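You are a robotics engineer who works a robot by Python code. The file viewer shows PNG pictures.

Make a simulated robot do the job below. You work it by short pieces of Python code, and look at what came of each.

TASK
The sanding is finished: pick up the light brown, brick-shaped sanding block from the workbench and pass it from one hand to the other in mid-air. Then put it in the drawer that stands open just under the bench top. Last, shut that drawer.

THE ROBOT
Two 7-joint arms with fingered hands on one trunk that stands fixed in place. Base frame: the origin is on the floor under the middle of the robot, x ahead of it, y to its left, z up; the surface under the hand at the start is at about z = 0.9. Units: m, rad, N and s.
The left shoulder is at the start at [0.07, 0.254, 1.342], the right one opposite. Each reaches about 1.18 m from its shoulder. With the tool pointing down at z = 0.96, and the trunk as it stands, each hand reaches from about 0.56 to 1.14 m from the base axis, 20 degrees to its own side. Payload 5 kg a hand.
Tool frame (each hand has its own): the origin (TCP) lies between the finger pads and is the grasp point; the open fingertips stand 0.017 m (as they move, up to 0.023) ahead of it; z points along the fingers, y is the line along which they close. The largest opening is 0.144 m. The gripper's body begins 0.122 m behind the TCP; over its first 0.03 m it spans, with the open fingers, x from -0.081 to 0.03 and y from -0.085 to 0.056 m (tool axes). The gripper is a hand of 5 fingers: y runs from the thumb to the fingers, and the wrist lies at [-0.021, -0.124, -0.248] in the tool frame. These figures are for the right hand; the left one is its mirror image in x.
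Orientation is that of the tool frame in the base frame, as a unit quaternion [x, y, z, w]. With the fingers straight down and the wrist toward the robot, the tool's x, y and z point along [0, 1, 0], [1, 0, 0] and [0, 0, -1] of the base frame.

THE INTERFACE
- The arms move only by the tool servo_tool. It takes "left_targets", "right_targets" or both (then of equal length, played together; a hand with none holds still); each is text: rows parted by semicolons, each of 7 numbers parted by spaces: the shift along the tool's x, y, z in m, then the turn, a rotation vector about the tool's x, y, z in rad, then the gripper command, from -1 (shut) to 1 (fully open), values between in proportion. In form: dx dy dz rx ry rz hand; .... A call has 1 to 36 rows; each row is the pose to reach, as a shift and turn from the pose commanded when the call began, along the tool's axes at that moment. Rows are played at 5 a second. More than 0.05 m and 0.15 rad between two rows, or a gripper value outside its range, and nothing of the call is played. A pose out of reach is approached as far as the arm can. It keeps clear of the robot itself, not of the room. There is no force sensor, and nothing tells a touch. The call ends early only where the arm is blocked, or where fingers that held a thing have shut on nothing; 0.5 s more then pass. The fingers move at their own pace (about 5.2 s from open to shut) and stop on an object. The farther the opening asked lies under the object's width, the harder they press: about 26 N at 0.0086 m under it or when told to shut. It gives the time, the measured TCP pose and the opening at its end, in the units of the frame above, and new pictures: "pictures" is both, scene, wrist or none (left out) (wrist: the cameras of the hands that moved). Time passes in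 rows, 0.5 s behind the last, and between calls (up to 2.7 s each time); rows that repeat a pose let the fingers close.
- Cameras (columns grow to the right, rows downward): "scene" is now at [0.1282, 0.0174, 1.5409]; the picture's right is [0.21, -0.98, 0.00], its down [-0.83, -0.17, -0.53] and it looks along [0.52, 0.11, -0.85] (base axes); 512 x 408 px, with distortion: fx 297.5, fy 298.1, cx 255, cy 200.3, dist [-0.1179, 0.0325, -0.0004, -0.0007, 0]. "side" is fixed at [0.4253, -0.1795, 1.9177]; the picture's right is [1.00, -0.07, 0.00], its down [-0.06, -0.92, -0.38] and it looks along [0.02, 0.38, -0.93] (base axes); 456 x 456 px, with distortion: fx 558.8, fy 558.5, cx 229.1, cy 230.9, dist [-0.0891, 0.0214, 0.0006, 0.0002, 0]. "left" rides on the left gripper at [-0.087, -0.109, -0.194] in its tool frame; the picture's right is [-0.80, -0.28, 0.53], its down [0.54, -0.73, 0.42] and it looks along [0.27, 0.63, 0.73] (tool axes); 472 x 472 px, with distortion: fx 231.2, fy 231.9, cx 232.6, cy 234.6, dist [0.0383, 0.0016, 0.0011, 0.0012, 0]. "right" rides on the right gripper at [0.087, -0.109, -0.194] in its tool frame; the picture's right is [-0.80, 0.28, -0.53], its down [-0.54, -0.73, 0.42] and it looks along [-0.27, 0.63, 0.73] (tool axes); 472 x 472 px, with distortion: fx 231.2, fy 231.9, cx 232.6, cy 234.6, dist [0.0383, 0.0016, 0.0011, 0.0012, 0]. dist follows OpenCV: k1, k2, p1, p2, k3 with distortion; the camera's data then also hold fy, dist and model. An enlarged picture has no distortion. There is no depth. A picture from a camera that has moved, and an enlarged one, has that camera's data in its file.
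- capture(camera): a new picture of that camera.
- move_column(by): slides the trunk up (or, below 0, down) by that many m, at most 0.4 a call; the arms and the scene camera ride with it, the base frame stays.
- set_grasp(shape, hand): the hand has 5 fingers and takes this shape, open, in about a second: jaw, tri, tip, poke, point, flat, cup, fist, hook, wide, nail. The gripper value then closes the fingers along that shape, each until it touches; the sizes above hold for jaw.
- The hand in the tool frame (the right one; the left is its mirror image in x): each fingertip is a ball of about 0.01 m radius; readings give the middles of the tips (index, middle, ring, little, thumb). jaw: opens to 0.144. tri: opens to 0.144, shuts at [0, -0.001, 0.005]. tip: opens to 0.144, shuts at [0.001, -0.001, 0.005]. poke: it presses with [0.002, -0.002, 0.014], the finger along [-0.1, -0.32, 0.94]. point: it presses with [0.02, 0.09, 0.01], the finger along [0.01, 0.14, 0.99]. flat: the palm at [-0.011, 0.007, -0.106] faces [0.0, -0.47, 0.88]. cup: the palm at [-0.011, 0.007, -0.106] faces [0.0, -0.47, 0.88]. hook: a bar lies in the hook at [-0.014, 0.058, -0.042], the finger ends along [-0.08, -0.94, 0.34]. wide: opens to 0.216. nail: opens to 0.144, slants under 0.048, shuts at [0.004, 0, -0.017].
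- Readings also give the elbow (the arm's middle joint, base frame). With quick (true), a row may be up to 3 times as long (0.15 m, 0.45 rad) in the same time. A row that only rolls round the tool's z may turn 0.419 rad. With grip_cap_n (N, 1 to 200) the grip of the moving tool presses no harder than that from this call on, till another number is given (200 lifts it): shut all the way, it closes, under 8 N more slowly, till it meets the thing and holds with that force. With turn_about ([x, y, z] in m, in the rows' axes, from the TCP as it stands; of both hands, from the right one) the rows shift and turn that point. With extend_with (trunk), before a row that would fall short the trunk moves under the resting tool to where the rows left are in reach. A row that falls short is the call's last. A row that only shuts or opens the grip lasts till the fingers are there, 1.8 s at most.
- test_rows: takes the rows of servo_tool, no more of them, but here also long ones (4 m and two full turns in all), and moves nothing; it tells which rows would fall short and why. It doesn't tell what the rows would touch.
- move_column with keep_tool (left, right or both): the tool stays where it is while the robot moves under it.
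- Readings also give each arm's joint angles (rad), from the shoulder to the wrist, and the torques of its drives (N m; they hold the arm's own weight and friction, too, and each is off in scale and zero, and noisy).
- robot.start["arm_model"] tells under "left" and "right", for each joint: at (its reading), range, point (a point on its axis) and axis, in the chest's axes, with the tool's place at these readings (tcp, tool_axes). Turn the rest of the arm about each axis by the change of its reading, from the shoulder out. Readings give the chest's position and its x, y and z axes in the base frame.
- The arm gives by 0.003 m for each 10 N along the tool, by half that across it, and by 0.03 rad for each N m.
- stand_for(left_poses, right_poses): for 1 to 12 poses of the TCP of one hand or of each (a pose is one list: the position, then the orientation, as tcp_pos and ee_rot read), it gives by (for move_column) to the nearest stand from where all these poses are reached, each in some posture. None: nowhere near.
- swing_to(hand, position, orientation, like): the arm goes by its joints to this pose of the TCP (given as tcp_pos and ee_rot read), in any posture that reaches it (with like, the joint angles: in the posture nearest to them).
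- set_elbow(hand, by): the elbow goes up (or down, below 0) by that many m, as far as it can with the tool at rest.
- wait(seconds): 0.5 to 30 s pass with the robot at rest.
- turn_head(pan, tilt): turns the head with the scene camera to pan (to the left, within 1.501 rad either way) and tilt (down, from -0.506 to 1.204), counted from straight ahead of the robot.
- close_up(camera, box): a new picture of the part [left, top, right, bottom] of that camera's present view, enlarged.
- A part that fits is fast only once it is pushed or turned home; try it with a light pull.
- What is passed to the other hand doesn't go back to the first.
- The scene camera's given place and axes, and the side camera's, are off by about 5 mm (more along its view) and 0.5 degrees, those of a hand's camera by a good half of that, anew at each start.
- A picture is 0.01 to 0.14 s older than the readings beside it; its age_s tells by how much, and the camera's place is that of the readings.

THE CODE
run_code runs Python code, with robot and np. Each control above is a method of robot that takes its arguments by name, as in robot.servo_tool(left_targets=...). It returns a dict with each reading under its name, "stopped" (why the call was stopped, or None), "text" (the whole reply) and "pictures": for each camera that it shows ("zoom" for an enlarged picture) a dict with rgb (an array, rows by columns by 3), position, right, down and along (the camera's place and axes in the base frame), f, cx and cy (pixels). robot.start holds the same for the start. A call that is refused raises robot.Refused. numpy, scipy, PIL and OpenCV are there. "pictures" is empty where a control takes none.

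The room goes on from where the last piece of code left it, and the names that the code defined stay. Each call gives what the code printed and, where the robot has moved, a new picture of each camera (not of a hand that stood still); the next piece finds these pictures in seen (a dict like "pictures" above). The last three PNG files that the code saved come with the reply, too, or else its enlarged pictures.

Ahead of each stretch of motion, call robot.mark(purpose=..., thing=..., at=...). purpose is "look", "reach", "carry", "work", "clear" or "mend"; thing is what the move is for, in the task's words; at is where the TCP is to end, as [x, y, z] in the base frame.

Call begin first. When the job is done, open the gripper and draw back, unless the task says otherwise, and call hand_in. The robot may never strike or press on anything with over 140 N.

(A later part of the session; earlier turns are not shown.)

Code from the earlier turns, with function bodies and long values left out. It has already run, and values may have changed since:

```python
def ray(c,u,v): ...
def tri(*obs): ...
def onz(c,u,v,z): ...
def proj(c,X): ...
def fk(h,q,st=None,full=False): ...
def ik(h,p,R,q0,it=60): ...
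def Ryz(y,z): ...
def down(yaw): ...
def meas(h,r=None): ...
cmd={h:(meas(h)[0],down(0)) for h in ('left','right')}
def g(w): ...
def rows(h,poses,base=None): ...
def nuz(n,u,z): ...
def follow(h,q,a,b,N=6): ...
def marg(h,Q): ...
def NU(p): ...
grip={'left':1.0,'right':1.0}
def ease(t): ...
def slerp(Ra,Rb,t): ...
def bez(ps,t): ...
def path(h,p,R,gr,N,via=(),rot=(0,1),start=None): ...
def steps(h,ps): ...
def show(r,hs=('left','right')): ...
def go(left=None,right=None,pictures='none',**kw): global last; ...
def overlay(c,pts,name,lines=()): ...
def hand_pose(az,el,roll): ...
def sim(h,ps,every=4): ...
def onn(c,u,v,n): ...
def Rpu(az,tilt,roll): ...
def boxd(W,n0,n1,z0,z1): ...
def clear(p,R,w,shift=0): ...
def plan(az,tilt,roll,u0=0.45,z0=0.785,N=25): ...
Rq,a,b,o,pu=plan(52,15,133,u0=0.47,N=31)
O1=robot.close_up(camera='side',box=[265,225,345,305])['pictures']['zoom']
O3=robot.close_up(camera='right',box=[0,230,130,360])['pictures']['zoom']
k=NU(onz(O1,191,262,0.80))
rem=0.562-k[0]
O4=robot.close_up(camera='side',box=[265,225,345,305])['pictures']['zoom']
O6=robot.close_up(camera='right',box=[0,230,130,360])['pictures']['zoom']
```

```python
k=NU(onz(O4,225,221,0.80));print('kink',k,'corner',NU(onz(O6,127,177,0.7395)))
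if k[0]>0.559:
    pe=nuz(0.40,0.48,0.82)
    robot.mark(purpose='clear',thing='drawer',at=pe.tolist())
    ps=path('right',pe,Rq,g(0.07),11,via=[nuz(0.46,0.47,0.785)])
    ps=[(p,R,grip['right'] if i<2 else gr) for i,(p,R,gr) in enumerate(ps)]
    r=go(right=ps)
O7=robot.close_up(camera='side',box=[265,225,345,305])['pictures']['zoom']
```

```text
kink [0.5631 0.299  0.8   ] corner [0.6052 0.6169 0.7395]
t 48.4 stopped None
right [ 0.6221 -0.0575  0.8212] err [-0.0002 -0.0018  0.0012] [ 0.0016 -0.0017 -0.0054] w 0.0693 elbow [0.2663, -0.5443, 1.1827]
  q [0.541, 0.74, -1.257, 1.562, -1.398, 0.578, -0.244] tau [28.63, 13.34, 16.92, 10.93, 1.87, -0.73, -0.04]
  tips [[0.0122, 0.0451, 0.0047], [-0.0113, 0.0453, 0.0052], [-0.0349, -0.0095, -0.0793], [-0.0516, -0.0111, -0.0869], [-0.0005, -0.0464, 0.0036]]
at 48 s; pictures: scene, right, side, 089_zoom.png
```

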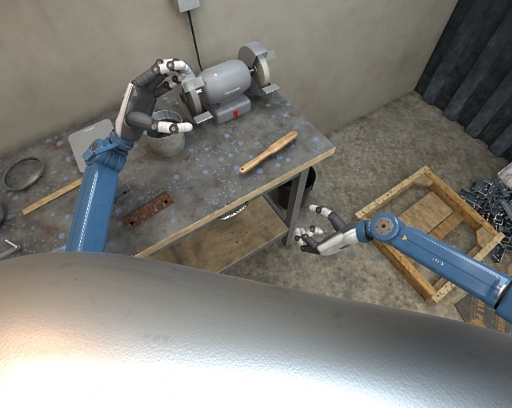

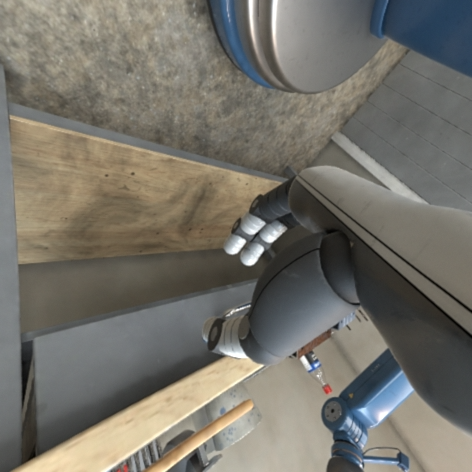

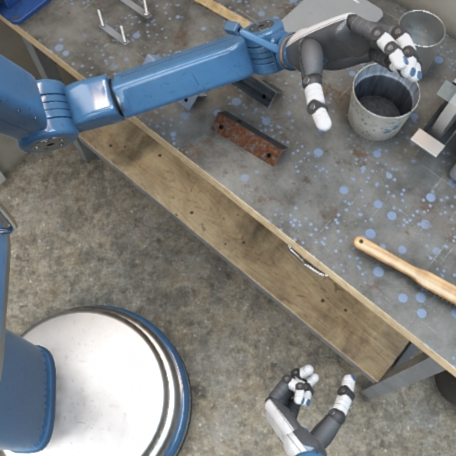

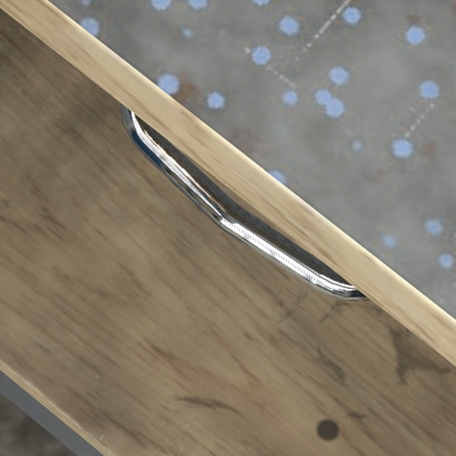

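Request:
hand_in()

```text
Handed in.
```

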